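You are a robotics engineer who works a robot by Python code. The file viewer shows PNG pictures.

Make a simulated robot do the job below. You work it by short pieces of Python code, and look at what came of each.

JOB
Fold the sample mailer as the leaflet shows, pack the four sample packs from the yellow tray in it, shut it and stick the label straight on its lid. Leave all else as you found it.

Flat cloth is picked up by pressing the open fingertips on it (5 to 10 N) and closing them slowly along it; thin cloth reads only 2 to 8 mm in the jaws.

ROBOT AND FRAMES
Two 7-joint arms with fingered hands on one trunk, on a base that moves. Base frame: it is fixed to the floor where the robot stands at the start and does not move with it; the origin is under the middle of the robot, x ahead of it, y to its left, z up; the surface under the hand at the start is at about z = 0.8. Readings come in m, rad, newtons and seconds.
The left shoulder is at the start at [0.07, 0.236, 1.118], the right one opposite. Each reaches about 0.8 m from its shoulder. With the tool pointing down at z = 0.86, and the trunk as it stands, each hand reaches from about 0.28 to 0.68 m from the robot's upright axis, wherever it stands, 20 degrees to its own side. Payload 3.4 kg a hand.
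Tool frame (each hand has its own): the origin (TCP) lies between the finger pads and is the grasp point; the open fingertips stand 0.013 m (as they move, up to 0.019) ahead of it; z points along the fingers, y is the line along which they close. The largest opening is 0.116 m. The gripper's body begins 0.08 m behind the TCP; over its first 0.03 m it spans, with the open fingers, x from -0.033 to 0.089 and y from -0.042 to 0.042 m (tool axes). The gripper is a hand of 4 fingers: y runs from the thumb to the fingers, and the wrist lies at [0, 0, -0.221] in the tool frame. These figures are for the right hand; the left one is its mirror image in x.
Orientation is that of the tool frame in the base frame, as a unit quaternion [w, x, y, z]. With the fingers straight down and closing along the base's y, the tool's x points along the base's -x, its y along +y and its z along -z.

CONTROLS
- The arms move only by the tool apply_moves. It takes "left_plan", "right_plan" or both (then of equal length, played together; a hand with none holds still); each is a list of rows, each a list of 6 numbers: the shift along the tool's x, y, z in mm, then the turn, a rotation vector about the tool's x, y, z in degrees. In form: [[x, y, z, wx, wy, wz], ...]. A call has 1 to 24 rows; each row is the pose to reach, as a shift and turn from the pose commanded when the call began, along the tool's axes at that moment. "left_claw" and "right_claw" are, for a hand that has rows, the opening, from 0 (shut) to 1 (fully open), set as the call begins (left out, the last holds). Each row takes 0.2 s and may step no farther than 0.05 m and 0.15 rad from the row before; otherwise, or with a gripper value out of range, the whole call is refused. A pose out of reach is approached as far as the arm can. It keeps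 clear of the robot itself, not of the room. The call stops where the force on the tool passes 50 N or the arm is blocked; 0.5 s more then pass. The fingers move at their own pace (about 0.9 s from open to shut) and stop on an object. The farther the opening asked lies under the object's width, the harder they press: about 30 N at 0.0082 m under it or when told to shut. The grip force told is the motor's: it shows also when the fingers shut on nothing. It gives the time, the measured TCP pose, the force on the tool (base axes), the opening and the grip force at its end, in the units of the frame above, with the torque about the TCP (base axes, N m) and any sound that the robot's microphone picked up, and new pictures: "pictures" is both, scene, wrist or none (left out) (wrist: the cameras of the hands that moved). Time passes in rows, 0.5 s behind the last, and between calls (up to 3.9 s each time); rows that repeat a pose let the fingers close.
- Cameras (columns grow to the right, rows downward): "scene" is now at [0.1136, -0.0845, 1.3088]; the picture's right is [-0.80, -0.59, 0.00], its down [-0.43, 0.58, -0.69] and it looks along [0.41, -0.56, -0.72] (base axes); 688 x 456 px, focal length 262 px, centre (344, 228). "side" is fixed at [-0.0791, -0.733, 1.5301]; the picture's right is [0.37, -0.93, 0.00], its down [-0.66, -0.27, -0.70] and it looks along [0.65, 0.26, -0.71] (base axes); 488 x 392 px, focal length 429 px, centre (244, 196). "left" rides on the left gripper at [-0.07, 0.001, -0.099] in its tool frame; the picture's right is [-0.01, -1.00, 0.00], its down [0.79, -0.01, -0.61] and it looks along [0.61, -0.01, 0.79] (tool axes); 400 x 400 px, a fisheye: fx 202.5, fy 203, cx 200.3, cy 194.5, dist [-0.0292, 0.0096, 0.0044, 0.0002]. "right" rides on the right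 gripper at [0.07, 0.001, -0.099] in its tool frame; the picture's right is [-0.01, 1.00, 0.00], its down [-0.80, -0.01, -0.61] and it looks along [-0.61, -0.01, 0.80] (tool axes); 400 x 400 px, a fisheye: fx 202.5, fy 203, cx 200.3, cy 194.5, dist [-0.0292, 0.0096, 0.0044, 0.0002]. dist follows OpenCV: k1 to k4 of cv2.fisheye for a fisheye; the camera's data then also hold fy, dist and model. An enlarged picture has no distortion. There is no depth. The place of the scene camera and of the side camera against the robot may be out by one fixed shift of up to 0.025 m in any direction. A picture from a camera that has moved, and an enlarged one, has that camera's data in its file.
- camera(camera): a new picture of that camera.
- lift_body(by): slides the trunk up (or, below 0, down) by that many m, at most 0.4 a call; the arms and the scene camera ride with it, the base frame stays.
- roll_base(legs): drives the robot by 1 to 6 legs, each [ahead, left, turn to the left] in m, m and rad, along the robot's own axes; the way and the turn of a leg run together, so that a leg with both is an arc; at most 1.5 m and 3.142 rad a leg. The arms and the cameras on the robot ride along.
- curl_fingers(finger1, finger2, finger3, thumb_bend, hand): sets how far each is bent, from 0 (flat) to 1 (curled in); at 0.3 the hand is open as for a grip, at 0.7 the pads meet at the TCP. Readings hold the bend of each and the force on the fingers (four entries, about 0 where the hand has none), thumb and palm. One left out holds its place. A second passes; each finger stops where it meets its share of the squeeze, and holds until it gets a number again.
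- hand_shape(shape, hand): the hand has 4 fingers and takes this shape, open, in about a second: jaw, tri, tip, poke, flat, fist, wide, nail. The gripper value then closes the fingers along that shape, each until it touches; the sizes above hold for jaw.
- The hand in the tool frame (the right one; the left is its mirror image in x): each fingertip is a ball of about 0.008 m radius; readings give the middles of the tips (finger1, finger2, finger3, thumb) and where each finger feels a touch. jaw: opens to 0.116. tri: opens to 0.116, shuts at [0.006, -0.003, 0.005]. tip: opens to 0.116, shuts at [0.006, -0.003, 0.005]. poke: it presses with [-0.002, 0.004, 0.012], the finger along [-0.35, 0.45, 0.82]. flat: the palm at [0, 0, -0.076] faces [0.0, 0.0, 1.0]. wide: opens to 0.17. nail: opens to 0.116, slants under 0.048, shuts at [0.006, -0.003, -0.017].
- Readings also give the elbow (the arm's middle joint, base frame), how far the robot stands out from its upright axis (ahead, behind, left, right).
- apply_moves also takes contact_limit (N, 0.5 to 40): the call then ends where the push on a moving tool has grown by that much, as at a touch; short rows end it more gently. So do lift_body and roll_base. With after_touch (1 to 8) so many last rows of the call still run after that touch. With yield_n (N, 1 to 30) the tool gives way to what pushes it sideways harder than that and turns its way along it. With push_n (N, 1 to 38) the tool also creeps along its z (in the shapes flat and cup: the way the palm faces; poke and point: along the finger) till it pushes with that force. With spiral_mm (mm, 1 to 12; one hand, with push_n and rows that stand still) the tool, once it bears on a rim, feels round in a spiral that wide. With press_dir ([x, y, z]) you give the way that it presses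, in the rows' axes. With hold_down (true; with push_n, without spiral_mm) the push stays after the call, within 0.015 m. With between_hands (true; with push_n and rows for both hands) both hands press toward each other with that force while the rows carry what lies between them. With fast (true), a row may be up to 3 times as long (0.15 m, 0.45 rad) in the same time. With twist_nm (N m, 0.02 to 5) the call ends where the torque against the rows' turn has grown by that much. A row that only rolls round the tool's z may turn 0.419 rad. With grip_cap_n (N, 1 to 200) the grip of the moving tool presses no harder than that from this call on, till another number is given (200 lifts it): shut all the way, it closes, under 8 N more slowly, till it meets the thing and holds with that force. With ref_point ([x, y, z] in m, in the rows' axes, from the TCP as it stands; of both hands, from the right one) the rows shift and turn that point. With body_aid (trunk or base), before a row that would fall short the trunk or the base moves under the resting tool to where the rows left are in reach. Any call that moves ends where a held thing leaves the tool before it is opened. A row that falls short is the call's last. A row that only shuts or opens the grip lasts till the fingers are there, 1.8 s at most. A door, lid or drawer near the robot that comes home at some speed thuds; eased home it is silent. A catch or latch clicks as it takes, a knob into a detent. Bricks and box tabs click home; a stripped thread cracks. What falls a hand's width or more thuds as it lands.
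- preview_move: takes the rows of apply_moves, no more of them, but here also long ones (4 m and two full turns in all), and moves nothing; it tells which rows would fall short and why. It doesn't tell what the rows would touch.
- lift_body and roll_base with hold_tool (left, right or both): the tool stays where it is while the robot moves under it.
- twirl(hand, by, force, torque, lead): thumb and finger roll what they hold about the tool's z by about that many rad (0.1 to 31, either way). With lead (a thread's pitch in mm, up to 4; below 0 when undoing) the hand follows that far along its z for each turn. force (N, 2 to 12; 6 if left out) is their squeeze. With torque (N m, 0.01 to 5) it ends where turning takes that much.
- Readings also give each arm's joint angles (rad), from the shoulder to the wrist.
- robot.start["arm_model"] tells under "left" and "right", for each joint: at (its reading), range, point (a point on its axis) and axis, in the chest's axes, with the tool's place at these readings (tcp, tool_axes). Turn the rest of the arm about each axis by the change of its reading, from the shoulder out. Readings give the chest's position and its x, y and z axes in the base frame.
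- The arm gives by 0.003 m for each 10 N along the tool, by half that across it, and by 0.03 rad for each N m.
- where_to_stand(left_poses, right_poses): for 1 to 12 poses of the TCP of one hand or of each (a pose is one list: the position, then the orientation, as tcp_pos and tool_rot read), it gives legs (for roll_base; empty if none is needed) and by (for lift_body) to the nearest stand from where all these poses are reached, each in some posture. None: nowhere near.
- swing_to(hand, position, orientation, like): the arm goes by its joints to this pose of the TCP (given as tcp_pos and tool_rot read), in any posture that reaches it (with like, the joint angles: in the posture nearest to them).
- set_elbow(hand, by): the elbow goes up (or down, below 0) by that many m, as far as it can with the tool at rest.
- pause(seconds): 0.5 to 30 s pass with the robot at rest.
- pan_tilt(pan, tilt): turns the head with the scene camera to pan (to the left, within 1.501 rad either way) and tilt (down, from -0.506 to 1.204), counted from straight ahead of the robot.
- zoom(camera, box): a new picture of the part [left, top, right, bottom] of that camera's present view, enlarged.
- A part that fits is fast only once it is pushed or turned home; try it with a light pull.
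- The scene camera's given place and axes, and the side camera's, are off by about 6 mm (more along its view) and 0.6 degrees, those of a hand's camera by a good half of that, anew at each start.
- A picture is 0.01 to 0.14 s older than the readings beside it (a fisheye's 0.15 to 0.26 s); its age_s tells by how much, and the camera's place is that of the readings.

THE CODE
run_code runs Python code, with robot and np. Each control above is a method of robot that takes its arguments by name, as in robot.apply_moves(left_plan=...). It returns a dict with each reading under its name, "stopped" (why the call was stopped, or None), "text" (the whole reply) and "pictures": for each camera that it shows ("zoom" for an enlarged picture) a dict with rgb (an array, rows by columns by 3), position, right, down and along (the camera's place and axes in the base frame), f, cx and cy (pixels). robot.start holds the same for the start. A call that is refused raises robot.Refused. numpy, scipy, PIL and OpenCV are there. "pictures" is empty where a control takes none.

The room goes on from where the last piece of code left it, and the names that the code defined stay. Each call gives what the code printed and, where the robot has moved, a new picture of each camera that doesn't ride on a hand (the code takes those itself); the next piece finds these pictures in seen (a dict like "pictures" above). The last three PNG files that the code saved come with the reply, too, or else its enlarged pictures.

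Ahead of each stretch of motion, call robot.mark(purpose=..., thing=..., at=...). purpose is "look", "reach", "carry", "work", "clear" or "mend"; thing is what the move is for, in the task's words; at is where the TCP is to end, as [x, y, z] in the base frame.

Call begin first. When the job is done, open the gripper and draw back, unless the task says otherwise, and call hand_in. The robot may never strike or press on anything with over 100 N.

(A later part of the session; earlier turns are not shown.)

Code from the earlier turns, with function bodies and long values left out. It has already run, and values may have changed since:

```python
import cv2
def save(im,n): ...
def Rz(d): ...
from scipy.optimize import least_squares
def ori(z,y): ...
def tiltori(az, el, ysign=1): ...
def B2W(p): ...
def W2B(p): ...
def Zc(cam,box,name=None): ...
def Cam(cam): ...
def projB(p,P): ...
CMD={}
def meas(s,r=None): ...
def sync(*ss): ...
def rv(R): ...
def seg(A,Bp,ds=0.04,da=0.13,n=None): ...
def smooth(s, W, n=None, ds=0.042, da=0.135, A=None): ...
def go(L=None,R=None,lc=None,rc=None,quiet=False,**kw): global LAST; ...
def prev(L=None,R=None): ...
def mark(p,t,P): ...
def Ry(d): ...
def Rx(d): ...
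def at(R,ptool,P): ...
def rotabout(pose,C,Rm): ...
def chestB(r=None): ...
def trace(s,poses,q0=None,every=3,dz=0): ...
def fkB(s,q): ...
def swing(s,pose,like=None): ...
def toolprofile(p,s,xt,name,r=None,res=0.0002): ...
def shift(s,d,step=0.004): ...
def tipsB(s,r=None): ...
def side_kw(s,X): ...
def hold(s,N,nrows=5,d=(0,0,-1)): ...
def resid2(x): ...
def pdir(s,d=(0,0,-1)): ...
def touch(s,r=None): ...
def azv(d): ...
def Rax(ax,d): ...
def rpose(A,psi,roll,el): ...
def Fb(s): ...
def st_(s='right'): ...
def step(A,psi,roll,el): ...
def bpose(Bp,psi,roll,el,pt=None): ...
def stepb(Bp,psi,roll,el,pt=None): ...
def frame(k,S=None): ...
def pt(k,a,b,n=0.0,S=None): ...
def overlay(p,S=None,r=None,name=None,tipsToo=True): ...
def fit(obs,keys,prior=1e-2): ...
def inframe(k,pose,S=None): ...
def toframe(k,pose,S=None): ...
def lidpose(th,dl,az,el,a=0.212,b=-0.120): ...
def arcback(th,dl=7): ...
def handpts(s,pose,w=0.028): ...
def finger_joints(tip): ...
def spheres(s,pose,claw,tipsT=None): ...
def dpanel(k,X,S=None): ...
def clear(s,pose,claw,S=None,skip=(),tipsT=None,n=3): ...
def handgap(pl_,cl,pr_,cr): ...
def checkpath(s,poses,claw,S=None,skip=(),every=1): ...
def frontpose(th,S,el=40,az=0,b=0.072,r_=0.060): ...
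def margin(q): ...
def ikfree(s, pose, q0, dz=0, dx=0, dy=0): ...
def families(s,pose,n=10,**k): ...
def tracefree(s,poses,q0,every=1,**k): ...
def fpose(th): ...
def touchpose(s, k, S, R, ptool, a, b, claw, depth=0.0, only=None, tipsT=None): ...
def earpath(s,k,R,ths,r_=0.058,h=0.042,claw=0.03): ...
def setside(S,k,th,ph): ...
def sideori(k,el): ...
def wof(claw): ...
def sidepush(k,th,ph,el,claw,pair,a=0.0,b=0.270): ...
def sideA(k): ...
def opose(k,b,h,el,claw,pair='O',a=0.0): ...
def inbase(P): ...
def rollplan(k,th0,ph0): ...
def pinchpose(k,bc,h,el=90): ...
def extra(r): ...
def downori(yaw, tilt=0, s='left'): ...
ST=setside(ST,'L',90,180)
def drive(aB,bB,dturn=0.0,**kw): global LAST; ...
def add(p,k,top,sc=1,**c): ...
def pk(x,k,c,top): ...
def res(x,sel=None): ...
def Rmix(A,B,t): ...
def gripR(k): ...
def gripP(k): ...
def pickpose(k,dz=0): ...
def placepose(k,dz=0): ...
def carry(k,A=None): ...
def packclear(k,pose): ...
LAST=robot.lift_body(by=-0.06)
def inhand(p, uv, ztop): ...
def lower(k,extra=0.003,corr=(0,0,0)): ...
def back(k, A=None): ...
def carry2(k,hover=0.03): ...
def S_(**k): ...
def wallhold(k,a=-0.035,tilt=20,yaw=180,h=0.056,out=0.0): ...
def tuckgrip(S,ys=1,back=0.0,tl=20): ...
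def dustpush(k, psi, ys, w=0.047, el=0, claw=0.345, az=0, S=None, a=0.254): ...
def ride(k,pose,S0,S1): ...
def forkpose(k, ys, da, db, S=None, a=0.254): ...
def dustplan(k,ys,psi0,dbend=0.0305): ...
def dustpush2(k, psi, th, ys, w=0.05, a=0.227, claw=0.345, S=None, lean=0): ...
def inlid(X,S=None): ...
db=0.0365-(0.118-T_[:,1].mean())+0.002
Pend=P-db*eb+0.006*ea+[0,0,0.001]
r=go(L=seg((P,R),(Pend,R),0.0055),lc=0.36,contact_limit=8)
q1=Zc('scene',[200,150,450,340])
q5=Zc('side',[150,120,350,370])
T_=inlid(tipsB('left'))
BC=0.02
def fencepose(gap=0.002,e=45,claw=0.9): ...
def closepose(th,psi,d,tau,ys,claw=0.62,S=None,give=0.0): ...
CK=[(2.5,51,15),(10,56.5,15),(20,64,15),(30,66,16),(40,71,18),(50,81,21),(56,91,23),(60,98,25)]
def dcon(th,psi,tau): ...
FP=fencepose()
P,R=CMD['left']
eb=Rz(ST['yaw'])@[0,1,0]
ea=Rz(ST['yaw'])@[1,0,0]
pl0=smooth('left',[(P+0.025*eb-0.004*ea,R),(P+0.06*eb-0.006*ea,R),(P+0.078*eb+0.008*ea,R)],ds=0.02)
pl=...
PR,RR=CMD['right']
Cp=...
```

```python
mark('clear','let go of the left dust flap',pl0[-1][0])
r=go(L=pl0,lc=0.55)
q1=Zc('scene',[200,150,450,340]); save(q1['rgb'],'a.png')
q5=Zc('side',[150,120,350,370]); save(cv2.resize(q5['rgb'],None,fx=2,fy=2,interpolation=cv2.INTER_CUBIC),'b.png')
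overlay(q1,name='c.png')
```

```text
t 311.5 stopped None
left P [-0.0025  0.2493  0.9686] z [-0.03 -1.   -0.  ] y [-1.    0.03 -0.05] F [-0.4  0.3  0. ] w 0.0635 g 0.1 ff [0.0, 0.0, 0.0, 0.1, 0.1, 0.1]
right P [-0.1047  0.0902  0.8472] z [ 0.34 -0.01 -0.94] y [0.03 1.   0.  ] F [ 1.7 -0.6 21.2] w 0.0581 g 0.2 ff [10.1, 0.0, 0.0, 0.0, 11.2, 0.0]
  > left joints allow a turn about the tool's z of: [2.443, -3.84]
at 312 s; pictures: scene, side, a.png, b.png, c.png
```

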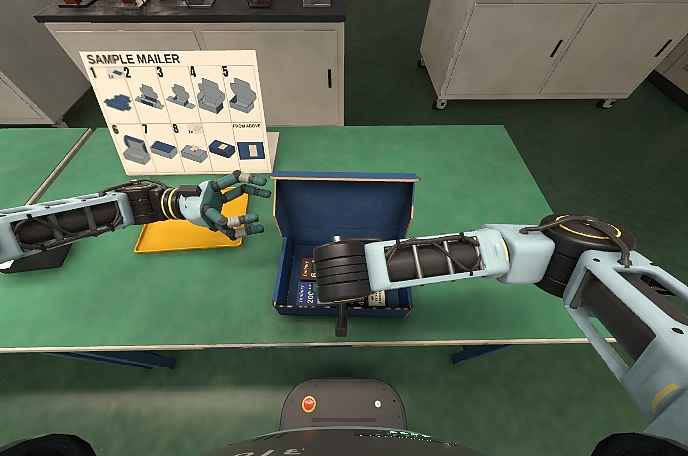

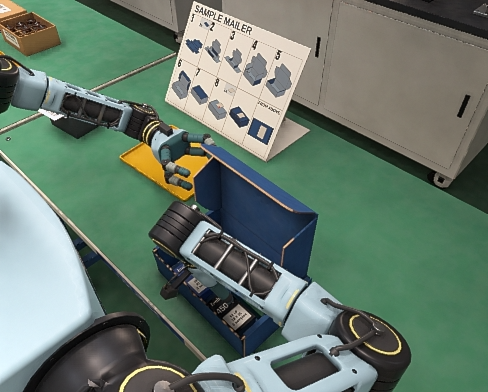

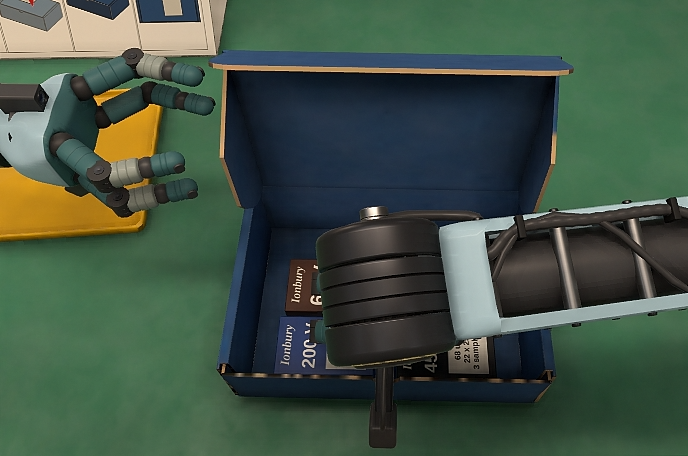

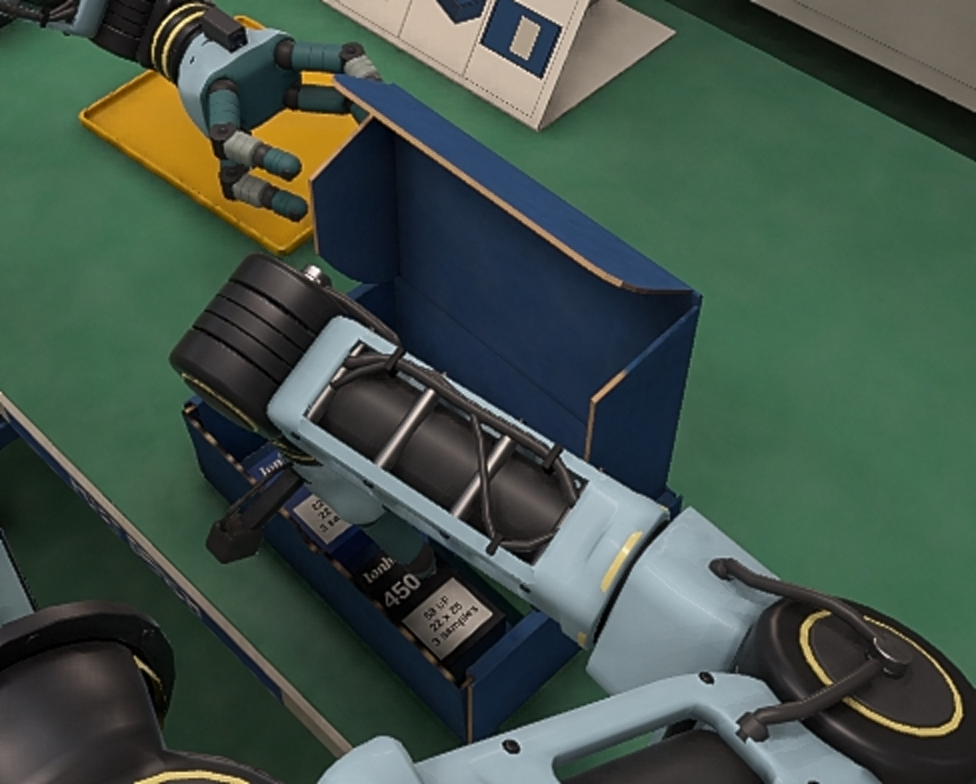

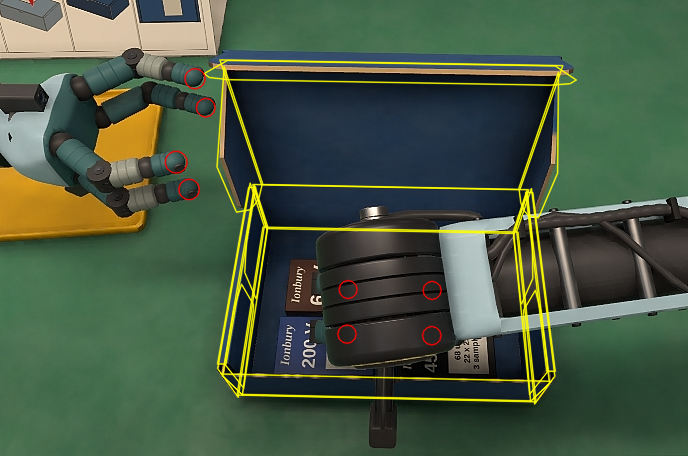

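```python
ST.update(lid=0.2,dustL=93,dustR=94,tuck=51)
CK=[(0.2,51,15),(9,56.5,15),(19,64,15),(30,66,16),(40,71,18),(50,81,21),(56,91,23),(60,98,25)]
def dcon(th,psi,tau): return 0.057-0.008*np.radians((th+psi-51.2)-(tau-15))
sync(); PR,RR=CMD['right']; CMD['right']=(PR-[0,0,0.005],RR)
FP=fencepose(0.002); P,R=CMD['left']
C0=closepose(0.2,51,0.057,15,1)
pr=smooth('right',[(PR+[-0.012,0,0.045],RR),(np.array([-0.15,0.09,0.95]),Rmix(RR,C0[1],0.1)),(np.array([-0.155,0.095,1.06]),Rmix(RR,C0[1],0.55)),(np.array([-0.11,0.10,1.138]),Rmix(RR,C0[1],0.9)),(C0[0]+[-0.015,0,0.037],C0[1]),(C0[0]+[0.004,0,0.012],C0[1])],ds=0.036)
pl=smooth('left',[(np.array([0.06,0.262,0.955]),Rmix(R,FP[1],0.25)),(np.array([0.10,0.225,0.915]),Rmix(R,FP[1],0.65)),(FP[0]+[0.018,0.035,0.02],FP[1]),(FP[0]+[0.008,0.003,0.002],FP[1]),(FP[0]+[0.001,0,0],FP[1])],n=len(pr))
print(len(pr),sorted([(clear('right',p_,0.62,n=1,skip=('base','table'))[0],i) for i,p_ in enumerate(pr)])[:3]); print(sorted([(clear('left',p_,0.9,n=1)[0],i) for i,p_ in enumerate(pl)])[:4])
print(min(handgap(a_,0.9,b_,0.62) for a_,b_ in zip(pl,pr)))
rr=prev(L=pl,R=pr)
if 'every row is in reach' in rr['text']:
    mark('reach','tuck flap, to shut the lid',C0[0])
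    r=go(L=pl,R=pr,lc=0.9,rc=0.62)
    print(FP[0],pr[-1][0])
    q1=Zc('scene',[220,100,470,340]); overlay(q1,name='a.png')
    pL=Cam('left'); save(cv2.resize(overlay(pL,tipsToo=False),None,fx=2,fy=2),'b.png')
    pR=Cam('right'); save(cv2.resize(overlay(pR,tipsToo=False),None,fx=2,fy=2),'c.png')
```

```text
17 [((11.4, 'tuck', 'tip0'), 16), ((23.9, 'tuck', 'tip0'), 15), ((24.7, 'front', 'tip0'), 1)]
[((3.0, 'back', 'tip0'), 16), ((13.9, 'back', 'tip0'), 15), ((17.8, 'back', 'tip0'), 14), ((19.5, 'back', 'tip1'), 13)]
(109.3, 'tip0', 'pip1')
every row is in reach
left fingertips at the last pose, as now bent (base frame): [[0.466, -0.553, 0.823], [0.455, -0.579, 0.849], [0.528, -0.612, 0.849], [0.539, -0.586, 0.823]]
right fingertips at the last pose, as now bent (base frame): [[0.402, -0.548, 1.101], [0.418, -0.513, 1.102], [0.483, -0.542, 1.121], [0.467, -0.577, 1.12]]
t 316.0 stopped None
left P [0.0775 0.0967 0.8363] z [-0.03 -0.71 -0.71] y [-1.    0.04  0.  ] F [ 0.   1.2 -0.3] w 0.1027 g 0.0 ff [0.0, 0.0, 0.1, 0.0, 0.0, 0.0]
right P [0.0093 0.1077 1.1148] z [ 0.26 -0.02 -0.97] y [-0.97  0.04 -0.26] F [-0.2 -0.1  0.3] w 0.0721 g 0.1 ff [0.0, 0.0, 0.0, 0.1, 0.0, 0.0]
  > left joints allow a turn about the tool's z of: [3.316, -3.316]
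  > right joints allow a turn about the tool's z of: [4.712, -1.222]
[0.07482721 0.09658876 0.83853553] [0.00930118 0.10765673 1.11743677]
at 316 s; pictures: scene, side, a.png, b.png, c.png
```

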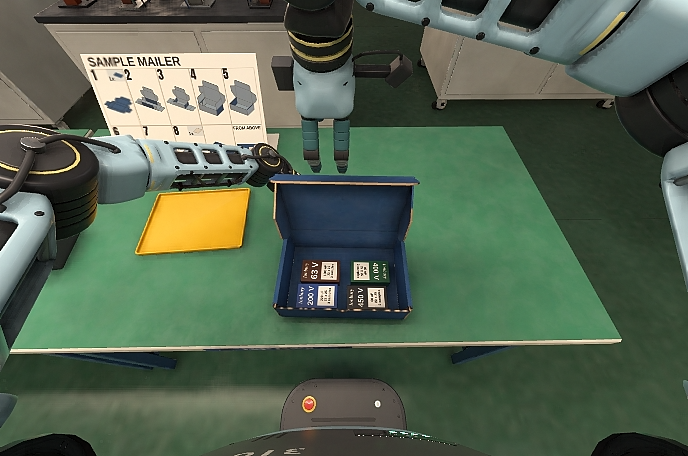

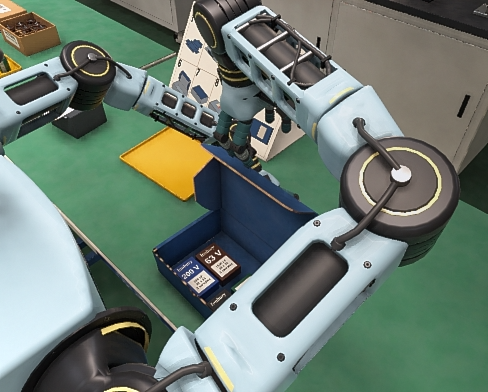

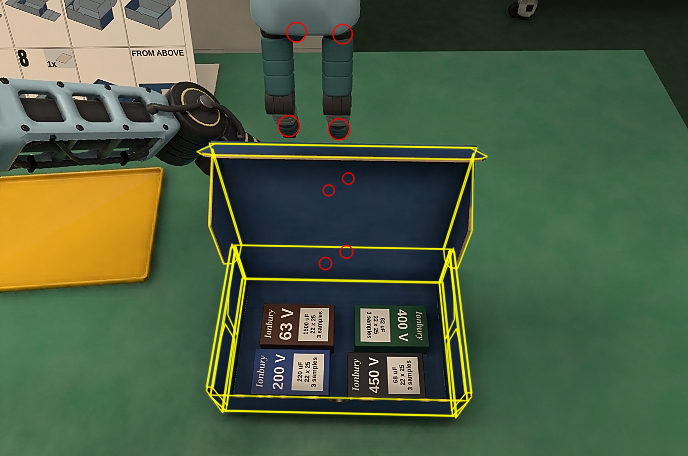

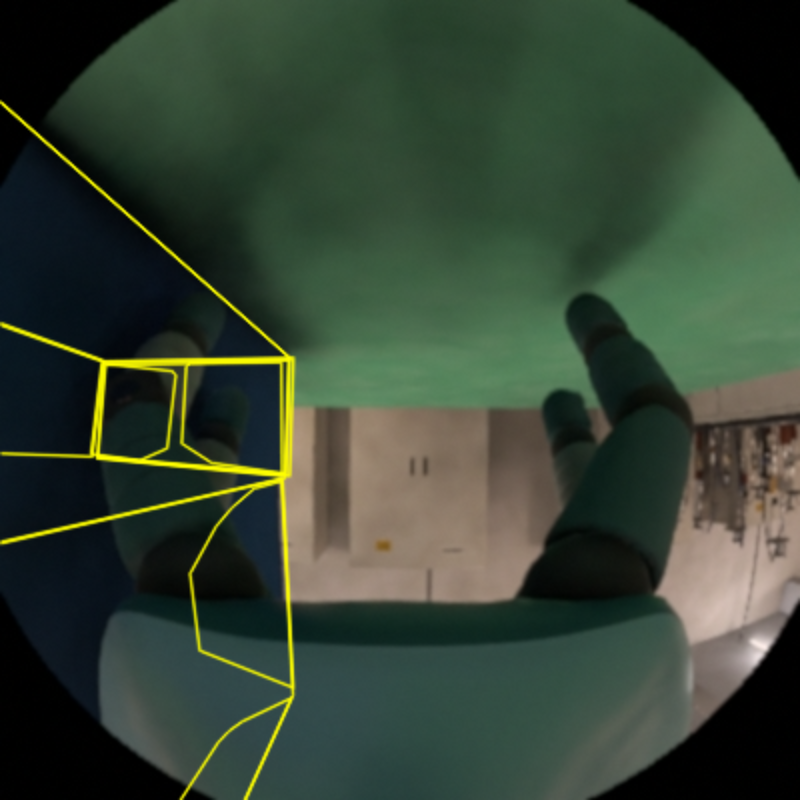

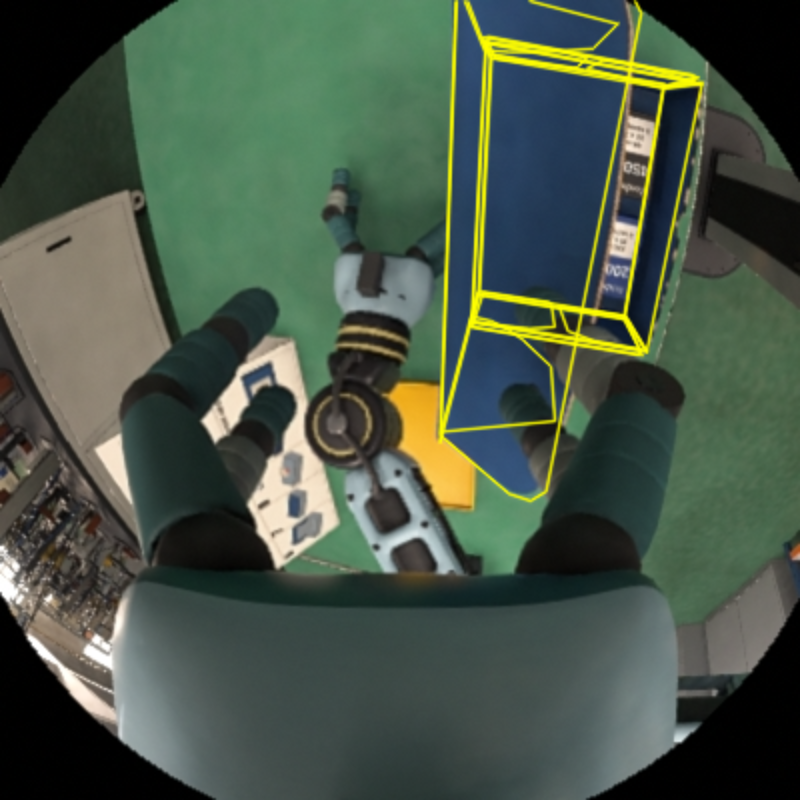

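```python
sync(); ST['a']=-0.0825
Cp=[closepose(t_,p_,dcon(t_,p_,u_),u_,1) for t_,p_,u_ in CK]
p1=smooth('right',Cp[:6],ds=0.014); print(len(p1))
PL,RL=CMD['left']
pl=seg((PL,RL),(PL+[-0.004,0,0.001],RL),0.002)
mark('work','shut the lid',Cp[5][0])
r=go(L=pl,R=p1)
print(r.get('right_touch'),r.get('left_touch'))
S1=S_(lid=50,tuck=81)
q1=Zc('scene',[240,200,450,345]); overlay(q1,S1,name='a.png')
q5=Zc('side',[130,170,330,370]); overlay(q5,S1,name='b.png')
pR=Cam('right'); save(cv2.resize(overlay(pR,S1,tipsToo=False),None,fx=2,fy=2),'c.png')
```

```text
14
t 319.4 stopped None
left P [0.0711 0.0984 0.8398] z [-0.03 -0.71 -0.71] y [-1.    0.04  0.  ] F [-0.2 -0.8  0.3] w 0.1019 g 0.1 ff [0.4, 0.0, 0.0, 0.0, 0.1, 0.0]
right P [-0.1276  0.1134  0.9861] z [ 0.36 -0.01 -0.93] y [-0.93  0.04 -0.36] F [-1.8  0.   2.2] w 0.0742 g 0.0 ff [1.0, 2.0, 0.1, 0.0, 0.1, 0.0]
  > left joints allow a turn about the tool's z of: [3.316, -3.316]
  > right joints allow a turn about the tool's z of: [4.189, -1.745]
[[0.0198, 0.0435, 0.0126], [-0.0181, 0.0448, 0.0114], None, None] [[-0.0192, 0.069, 0.0044], None, None, None]
at 319 s; pictures: scene, side, a.png, b.png, c.png
```

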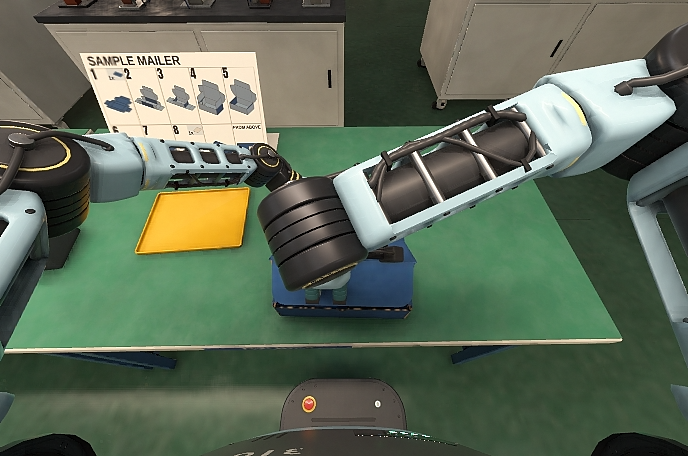

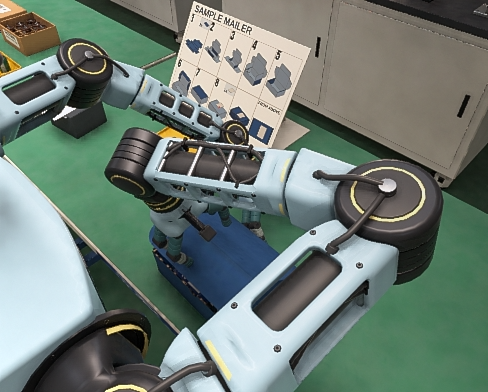

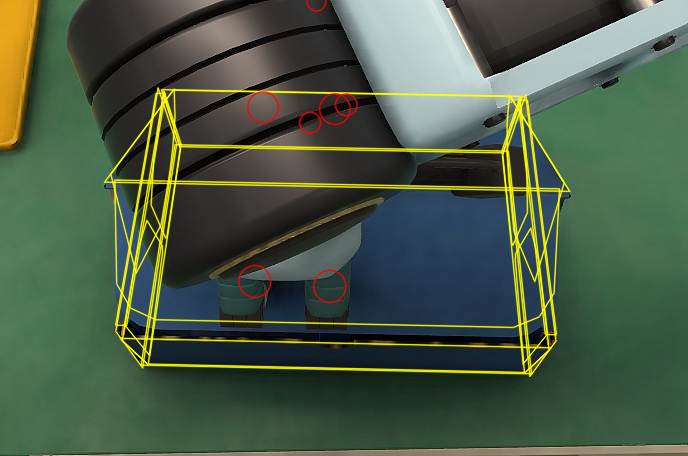

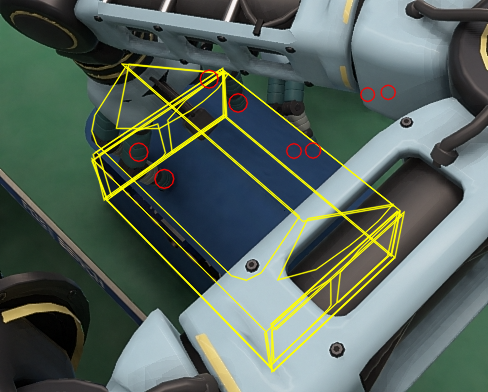

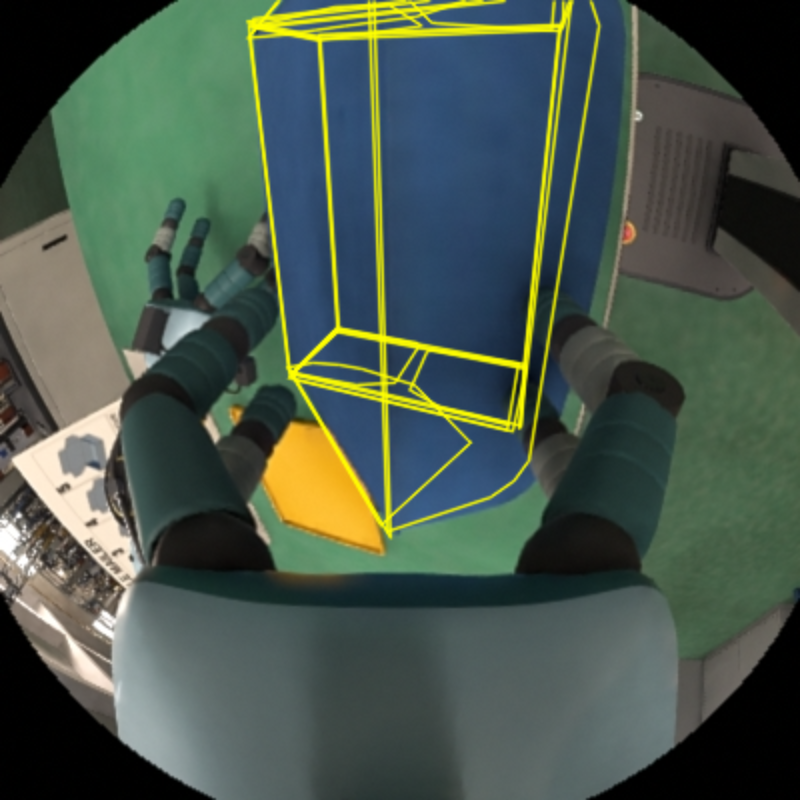

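```python
q1=Zc('scene',[262,235,428,330]); save(q1['rgb'],'a.png')
q5=Zc('side',[135,205,255,325]); save(cv2.resize(q5['rgb'],None,fx=2,fy=2,interpolation=cv2.INTER_CUBIC),'b.png')
def intuck(X,S=None):
    R_,t_=frame('tuck',S or ST); return (np.asarray(X)-t_)@R_
```

```text
at 319 s; pictures: a.png, b.png
```

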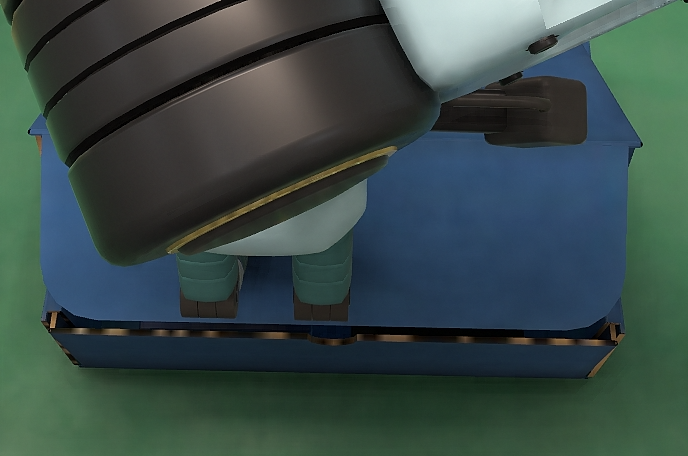

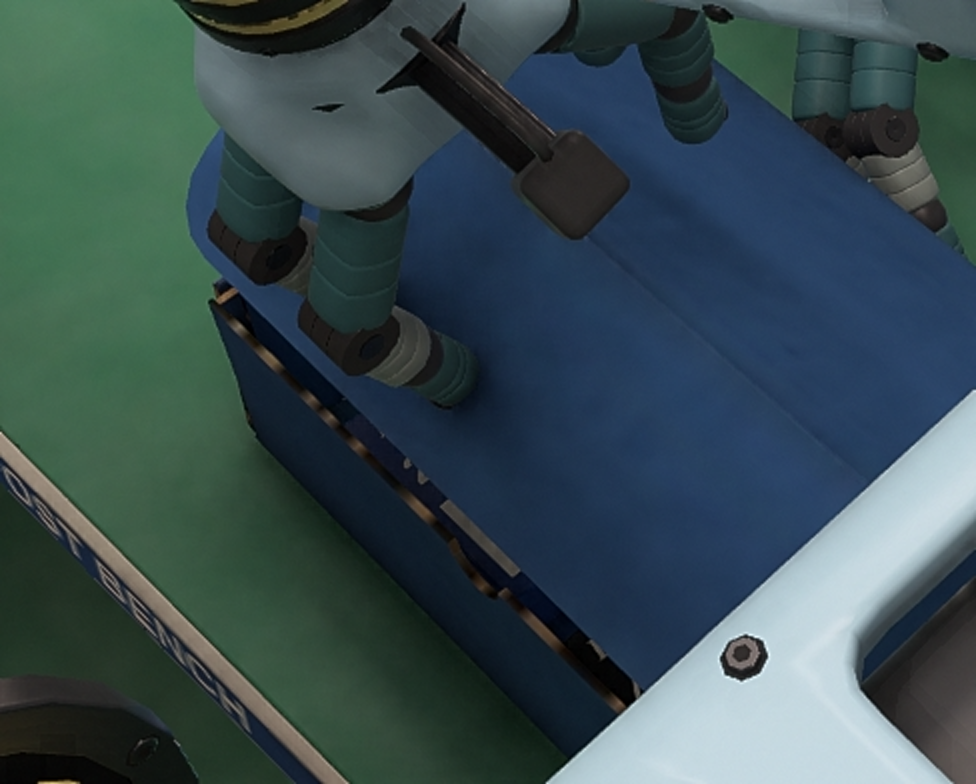

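```python
def fit2(pts,lines,keys,extra=None,prior=1e-2):
    sc={k:(0.001 if k in('a','b','z') else 1.0) for k in keys}; x0=np.array([ST[k]/sc[k] for k in keys])
    def f(x):
        S=dict(ST); S.update({k:v*sc[k] for k,v in zip(keys,x)}); o=[]
        for p,k,a,b,n,u,v in pts:
            P=pt(k,a,b,n,S); o+=list((projB(p,P)-[u,v])/p['f']*np.linalg.norm(B2W(P)-p['position'])*1000)
        for p,k,a,n,u,v in lines:
            A=projB(p,pt(k,a,-0.06,n,S)); B=projB(p,pt(k,a,0.06,n,S)); d=(B-A)/np.linalg.norm(B-A); w=np.array([u,v])-A
            o.append((d[0]*w[1]-d[1]*w[0])/p['f']*np.linalg.norm(B2W(pt(k,a,0,n,S))-p['position'])*1000)
        if extra: o+=list(extra(S))
        return np.r_[o,prior*(x-x0)]
    s=least_squares(f,x0); ST.update({k:float(v*sc[k]) for k,v in zip(keys,s.x)})
    print({k:round(float(ST[k]),4 if sc[k]<1 else 1) for k in keys},'res mm',np.round(s.fun[:-len(keys)],1))
def tipcon(S): return (intuck(tipsB('right')[:2],S)[:,2]+0.0088)*1000*0.5
def tipinfo():
    Rb=Rz(-ST['yaw']); o=np.array([ST['a'],ST['b'],0])
    print('tuck tip',np.round(Rb@(pt('tuck',0.404,0,-0.001)-o),4),'wall top inner',np.round(Rb@(pt('front',-0.162,0,0.001)-o),4),'tips in tuck',np.round(intuck(tipsB('right')[:2]),4).tolist(),'back tips in lid',np.round(inlid(tipsB('right')[2:]),4).tolist())
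ST.update(lid=51,tuck=76)
fit2([(q1,'lid',0.33,-0.118,-0.001,642,146),(q1,'lid',0.33,0.118,-0.001,28,132),(q1,'front',-0.162,-0.126,0,616,344),(q1,'front',-0.162,0.126,0,42,323),(q5,'front',-0.162,0.126,0,212/2,303/2)],
     [(q1,'tuck',0.404,-0.001,150,321),(q1,'tuck',0.404,-0.001,550,331),(q5,'tuck',0.404,-0.001,380/2,421/2),(q5,'tuck',0.404,-0.001,600/2,650/2),(q5,'lid',0.33,-0.001,700/2,340/2),(q5,'lid',0.33,-0.001,850/2,470/2),(q5,'front',-0.162,0,610/2,695/2),(q1,'front',-0.0845,-0.001,540,377),(q1,'front',-0.0845,-0.001,120,367)],['a','b','yaw','lid','tuck','front'],tipcon)
tipinfo()
```

```text
{'a': -0.0814, 'b': 0.0913, 'yaw': -2.5, 'lid': 51.8, 'tuck': 76.4, 'front': 86.2} res mm [-1.3 -0.5  0.  -1.2 -0.7 -0.1  2.9  2.4  0.6 -2.2  0.2  0.7  1.9  0.
 -0.9 -0.5 -0.1  1.2  0.1 -1.8 -1.4]
tuck tip [-0.1039 -0.      0.9387] wall top inner [-0.0886  0.      0.8784] tips in tuck [[0.3751, 0.0013, -0.0123], [0.3739, 0.0389, -0.0116]] back tips in lid [[0.307, 0.0388, -0.0367], [0.3051, 0.0013, -0.036]]
at 319 s; pictures: none, as the robot has not moved
```

```python
def closeto(th,psi,tau,extra=0.0):
    # no-slip (rolling) move of the front tips from the fitted state to (th,psi)
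    P,R=meas('right'); tip=tipsB('right')[:2].mean(0); tt=(tip-P)@R; u=intuck(tip)
    tau0=np.degrees(np.arctan2((Rz(-ST['yaw'])@R[:,2])[0],-R[2,2]))
    u=u+[-0.008*np.radians((th+psi-ST['lid']-ST['tuck'])-(tau-tau0)),0,extra]
    Y=Rz(ST['yaw']); t=np.radians(tau); R1=ori(Y@[np.sin(t),0,-np.cos(t)],Y@[-np.cos(t),0,-np.sin(t)])
    return at(R1,tt,pt('tuck',*u,S_(lid=th,tuck=psi)))
sync('right')
W=[closeto(56,86,23,0.0005),closeto(59.5,94,25,0.001),closeto(62,97.5,25,0.0015)]
print([np.round(w[0],4) for w in W],[np.round(Rz(-ST['yaw'])@(pt('tuck',0.404,0,-0.001,S_(lid=t_,tuck=p_))-[ST['a'],ST['b'],0]),4) for t_,p_ in ((62,97.5),(64.5,98.5),(68,98))])
mark('work','steer the tuck flap behind the front wall',W[-1][0])
r=go(R=smooth('right',W,ds=0.007))
q1=Zc('scene',[262,235,428,330]); save(q1['rgb'],'a.png')
q5=Zc('side',[135,205,255,325]); save(cv2.resize(q5['rgb'],None,fx=2,fy=2,interpolation=cv2.INTER_CUBIC),'b.png')
pR=Cam('right'); save(cv2.resize(pR['rgb'],None,fx=2,fy=2),'c.png')
```

```text
[array([-0.1286,  0.1133,  0.9691]), array([-0.1277,  0.1133,  0.9564]), array([-0.127 ,  0.1132,  0.9479])] [array([-0.088, -0.   ,  0.89 ]), array([-0.087 ,  0.    ,  0.8821]), array([-0.0874,  0.    ,  0.8718])]
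t 321.1 stopped None
left P [0.0723 0.0985 0.8402] z [-0.03 -0.71 -0.71] y [-1.    0.04  0.  ] F [ 1.4 -0.5  0.3] w 0.1027 g 0.1 ff [2.0, 0.6, 0.0, 0.1, 0.0, 0.0]
right P [-0.1276  0.1132  0.9467] z [ 0.42 -0.01 -0.91] y [-0.91  0.04 -0.42] F [-4.1 -1.   2.2] w 0.0724 g 0.1 ff [2.5, 2.4, 0.0, 0.0, 0.1, 0.0]
  > right joints allow a turn about the tool's z of: [4.363, -2.094]
at 321 s; pictures: scene, side, a.png, b.png, c.png
```

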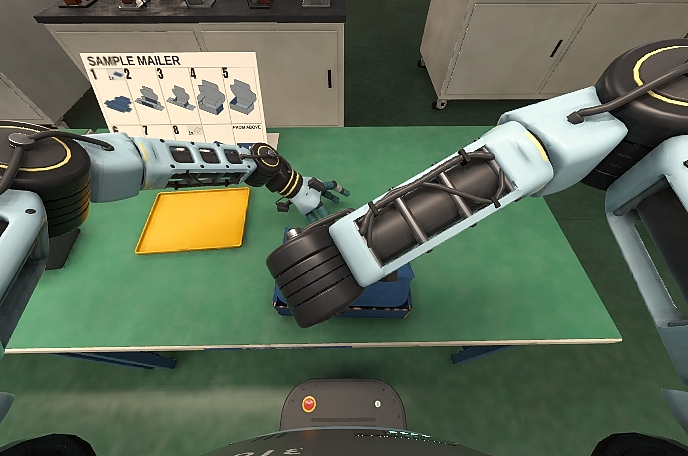

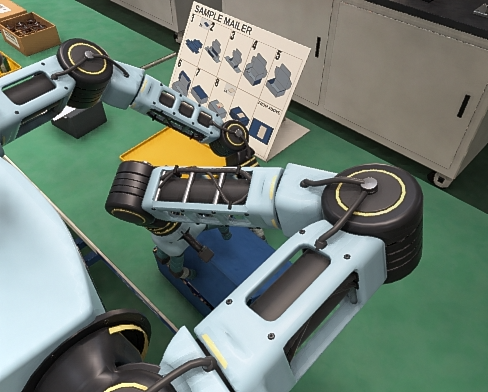

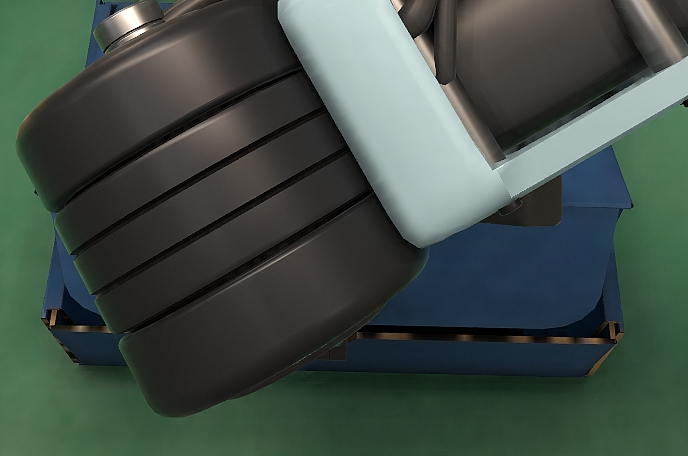

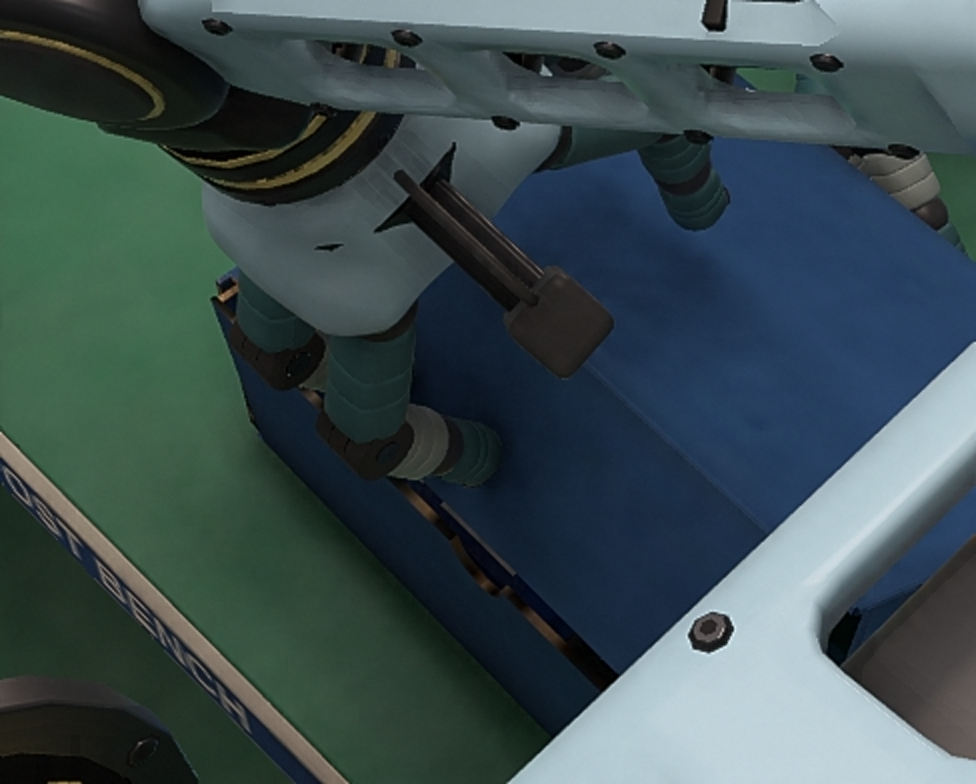

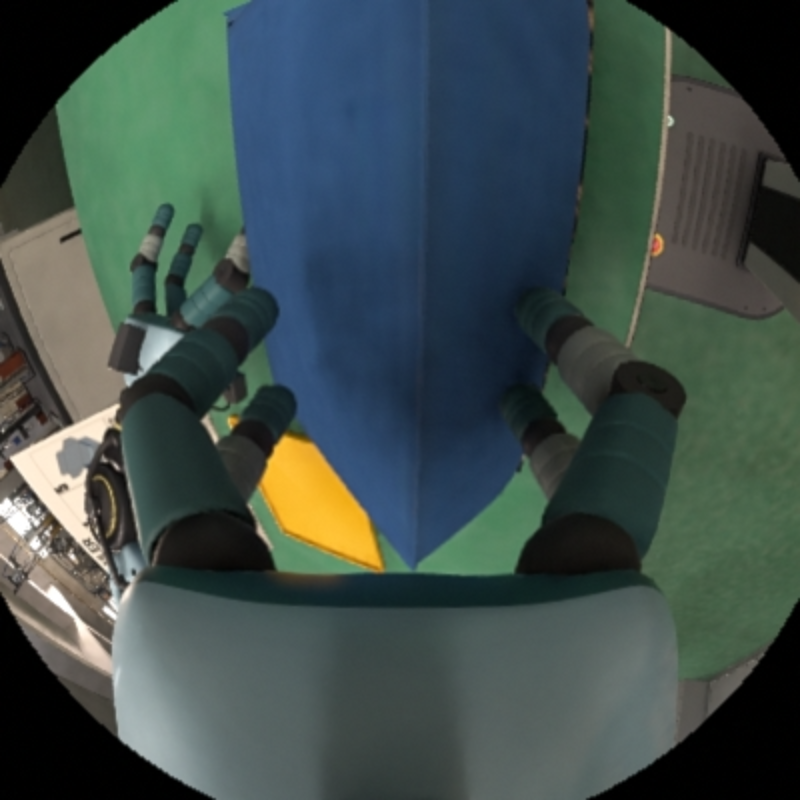

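```python
ST.update(lid=62,tuck=95)
fit2([(q1,'lid',0.33,-0.118,-0.001,632,207),(q1,'lid',0.33,0.118,-0.001,35,192),(q1,'front',-0.162,-0.126,0,616,343),(q1,'front',-0.162,0.126,0,42,320),(q5,'front',-0.162,0.126,0,212/2,299/2)],
     [(q1,'tuck',0.404,-0.001,400,324),(q1,'tuck',0.404,-0.001,540,329),(q5,'tuck',0.404,-0.001,450/2,504/2),(q5,'tuck',0.404,-0.001,600/2,654/2),(q5,'lid',0.33,-0.001,620/2,390/2),(q5,'lid',0.33,-0.001,760/2,519/2),(q5,'front',-0.162,0,560/2,643/2),(q1,'front',-0.0845,-0.001,540,375),(q1,'front',-0.0845,-0.001,110,364)],['a','b','yaw','lid','tuck','front'],tipcon)
tipinfo()
qa=Zc('scene',[375,285,425,322]); save(qa['rgb'],'a.png')
qb=Zc('side',[180,262,220,300]); save(cv2.resize(qb['rgb'],None,fx=2,fy=2,interpolation=cv2.INTER_CUBIC),'b.png')
qc=Zc('right',[255,5,325,150]); save(cv2.resize(qc['rgb'],None,fx=2,fy=2,interpolation=cv2.INTER_CUBIC),'c.png')
```

```text
{'a': -0.0802, 'b': 0.0914, 'yaw': -2.5, 'lid': 61.9, 'tuck': 96.6, 'front': 85.8} res mm [-1.4 -0.3  0.  -0.8 -1.2 -0.3  2.7  2.9  1.1 -1.5  0.6  0.2 -0.  -0.
  0.2  0.2 -0.4  1.   0.1 -1.4 -0.6]
tuck tip [-0.0891 -0.      0.8907] wall top inner [-0.0891  0.      0.8784] tips in tuck [[0.3723, 0.0008, -0.0115], [0.3728, 0.0377, -0.01]] back tips in lid [[0.2831, 0.0384, -0.028], [0.2812, 0.0009, -0.027]]
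at 321 s; pictures: a.png, b.png, c.png
```

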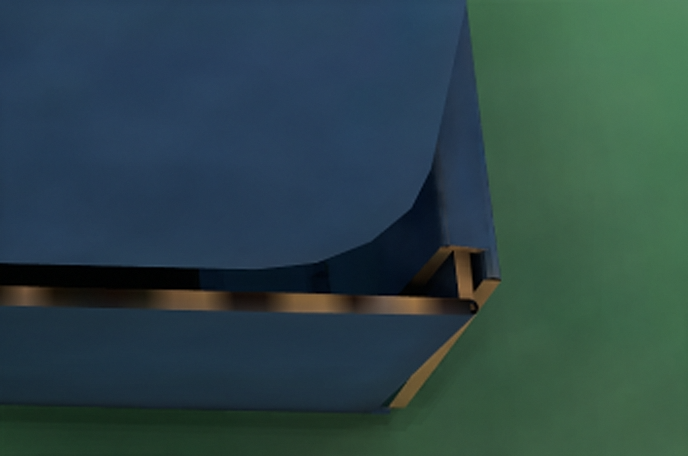

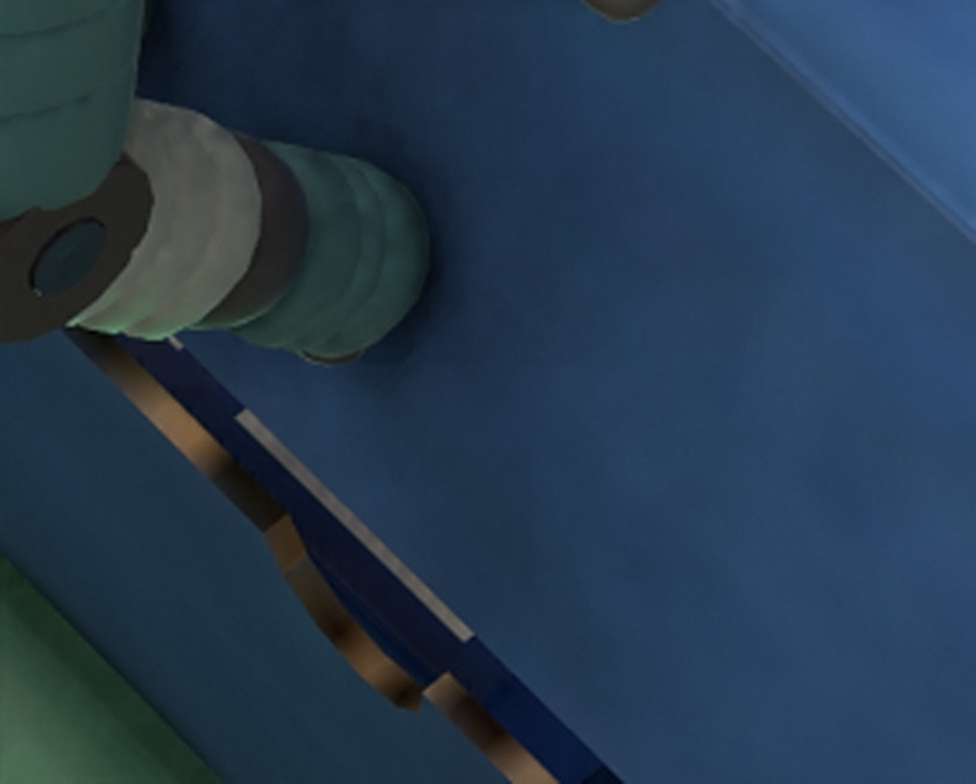

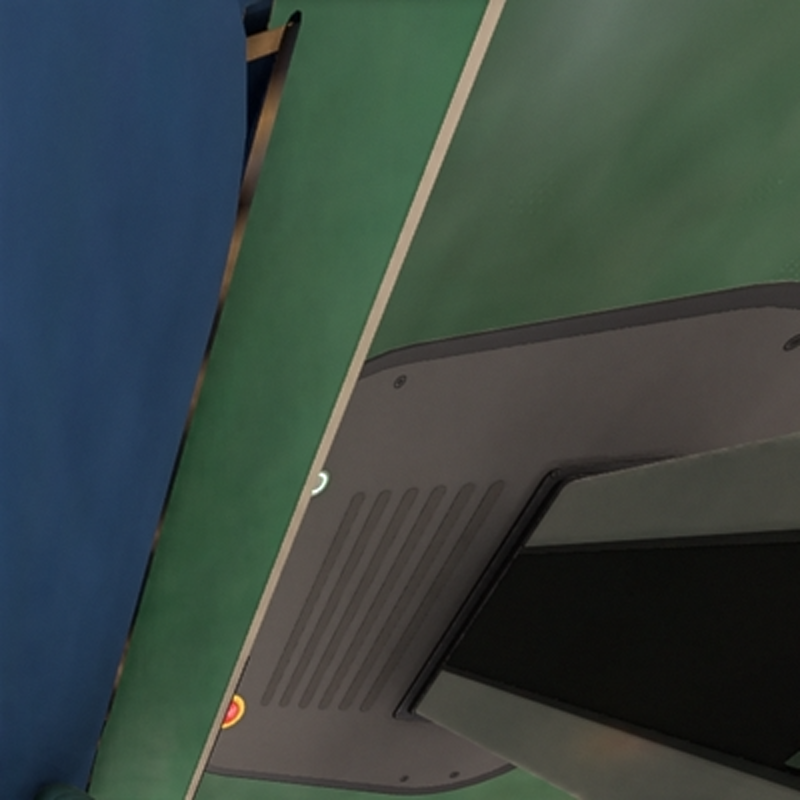

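```python
sync('right')
W=[closeto(63,99,25,0.0003),closeto(64.7,99.3,25,0.0003)]
print(np.round(CMD['right'][0],4),[np.round(w[0],4) for w in W])
r=go(R=smooth('right',W,ds=0.004))
qc=Zc('right',[255,5,325,150]); save(cv2.resize(qc['rgb'],None,fx=2,fy=2,interpolation=cv2.INTER_CUBIC),'c.png')
qa=Zc('scene',[375,275,435,322]); save(qa['rgb'],'a.png')
qb=Zc('side',[180,262,220,300]); save(cv2.resize(qb['rgb'],None,fx=2,fy=2,interpolation=cv2.INTER_CUBIC),'b.png')
print(W2B(qc['position']))
```

```text
[-0.1276  0.1132  0.9467] [array([-0.1265,  0.113 ,  0.9428]), array([-0.1273,  0.1131,  0.9379])]
t 322.3 stopped None
left P [0.0726 0.0985 0.8403] z [-0.03 -0.71 -0.71] y [-1.    0.04  0.  ] F [3.2 0.2 0.1] w 0.1024 g 0.1 ff [2.4, 0.8, 0.0, 0.0, 0.0, 0.0]
right P [-0.1236  0.1124  0.9378] z [ 0.42 -0.02 -0.91] y [-0.9   0.04 -0.42] F [-4.5  0.1  1. ] w 0.0728 g 0.0 ff [1.8, 2.8, 0.1, 0.1, 0.1, 0.1]
  > right joints allow a turn about the tool's z of: [4.363, -2.094]
[-0.17427926  0.04631925  1.03052143]
at 322 s; pictures: scene, side, c.png, a.png, b.png
```

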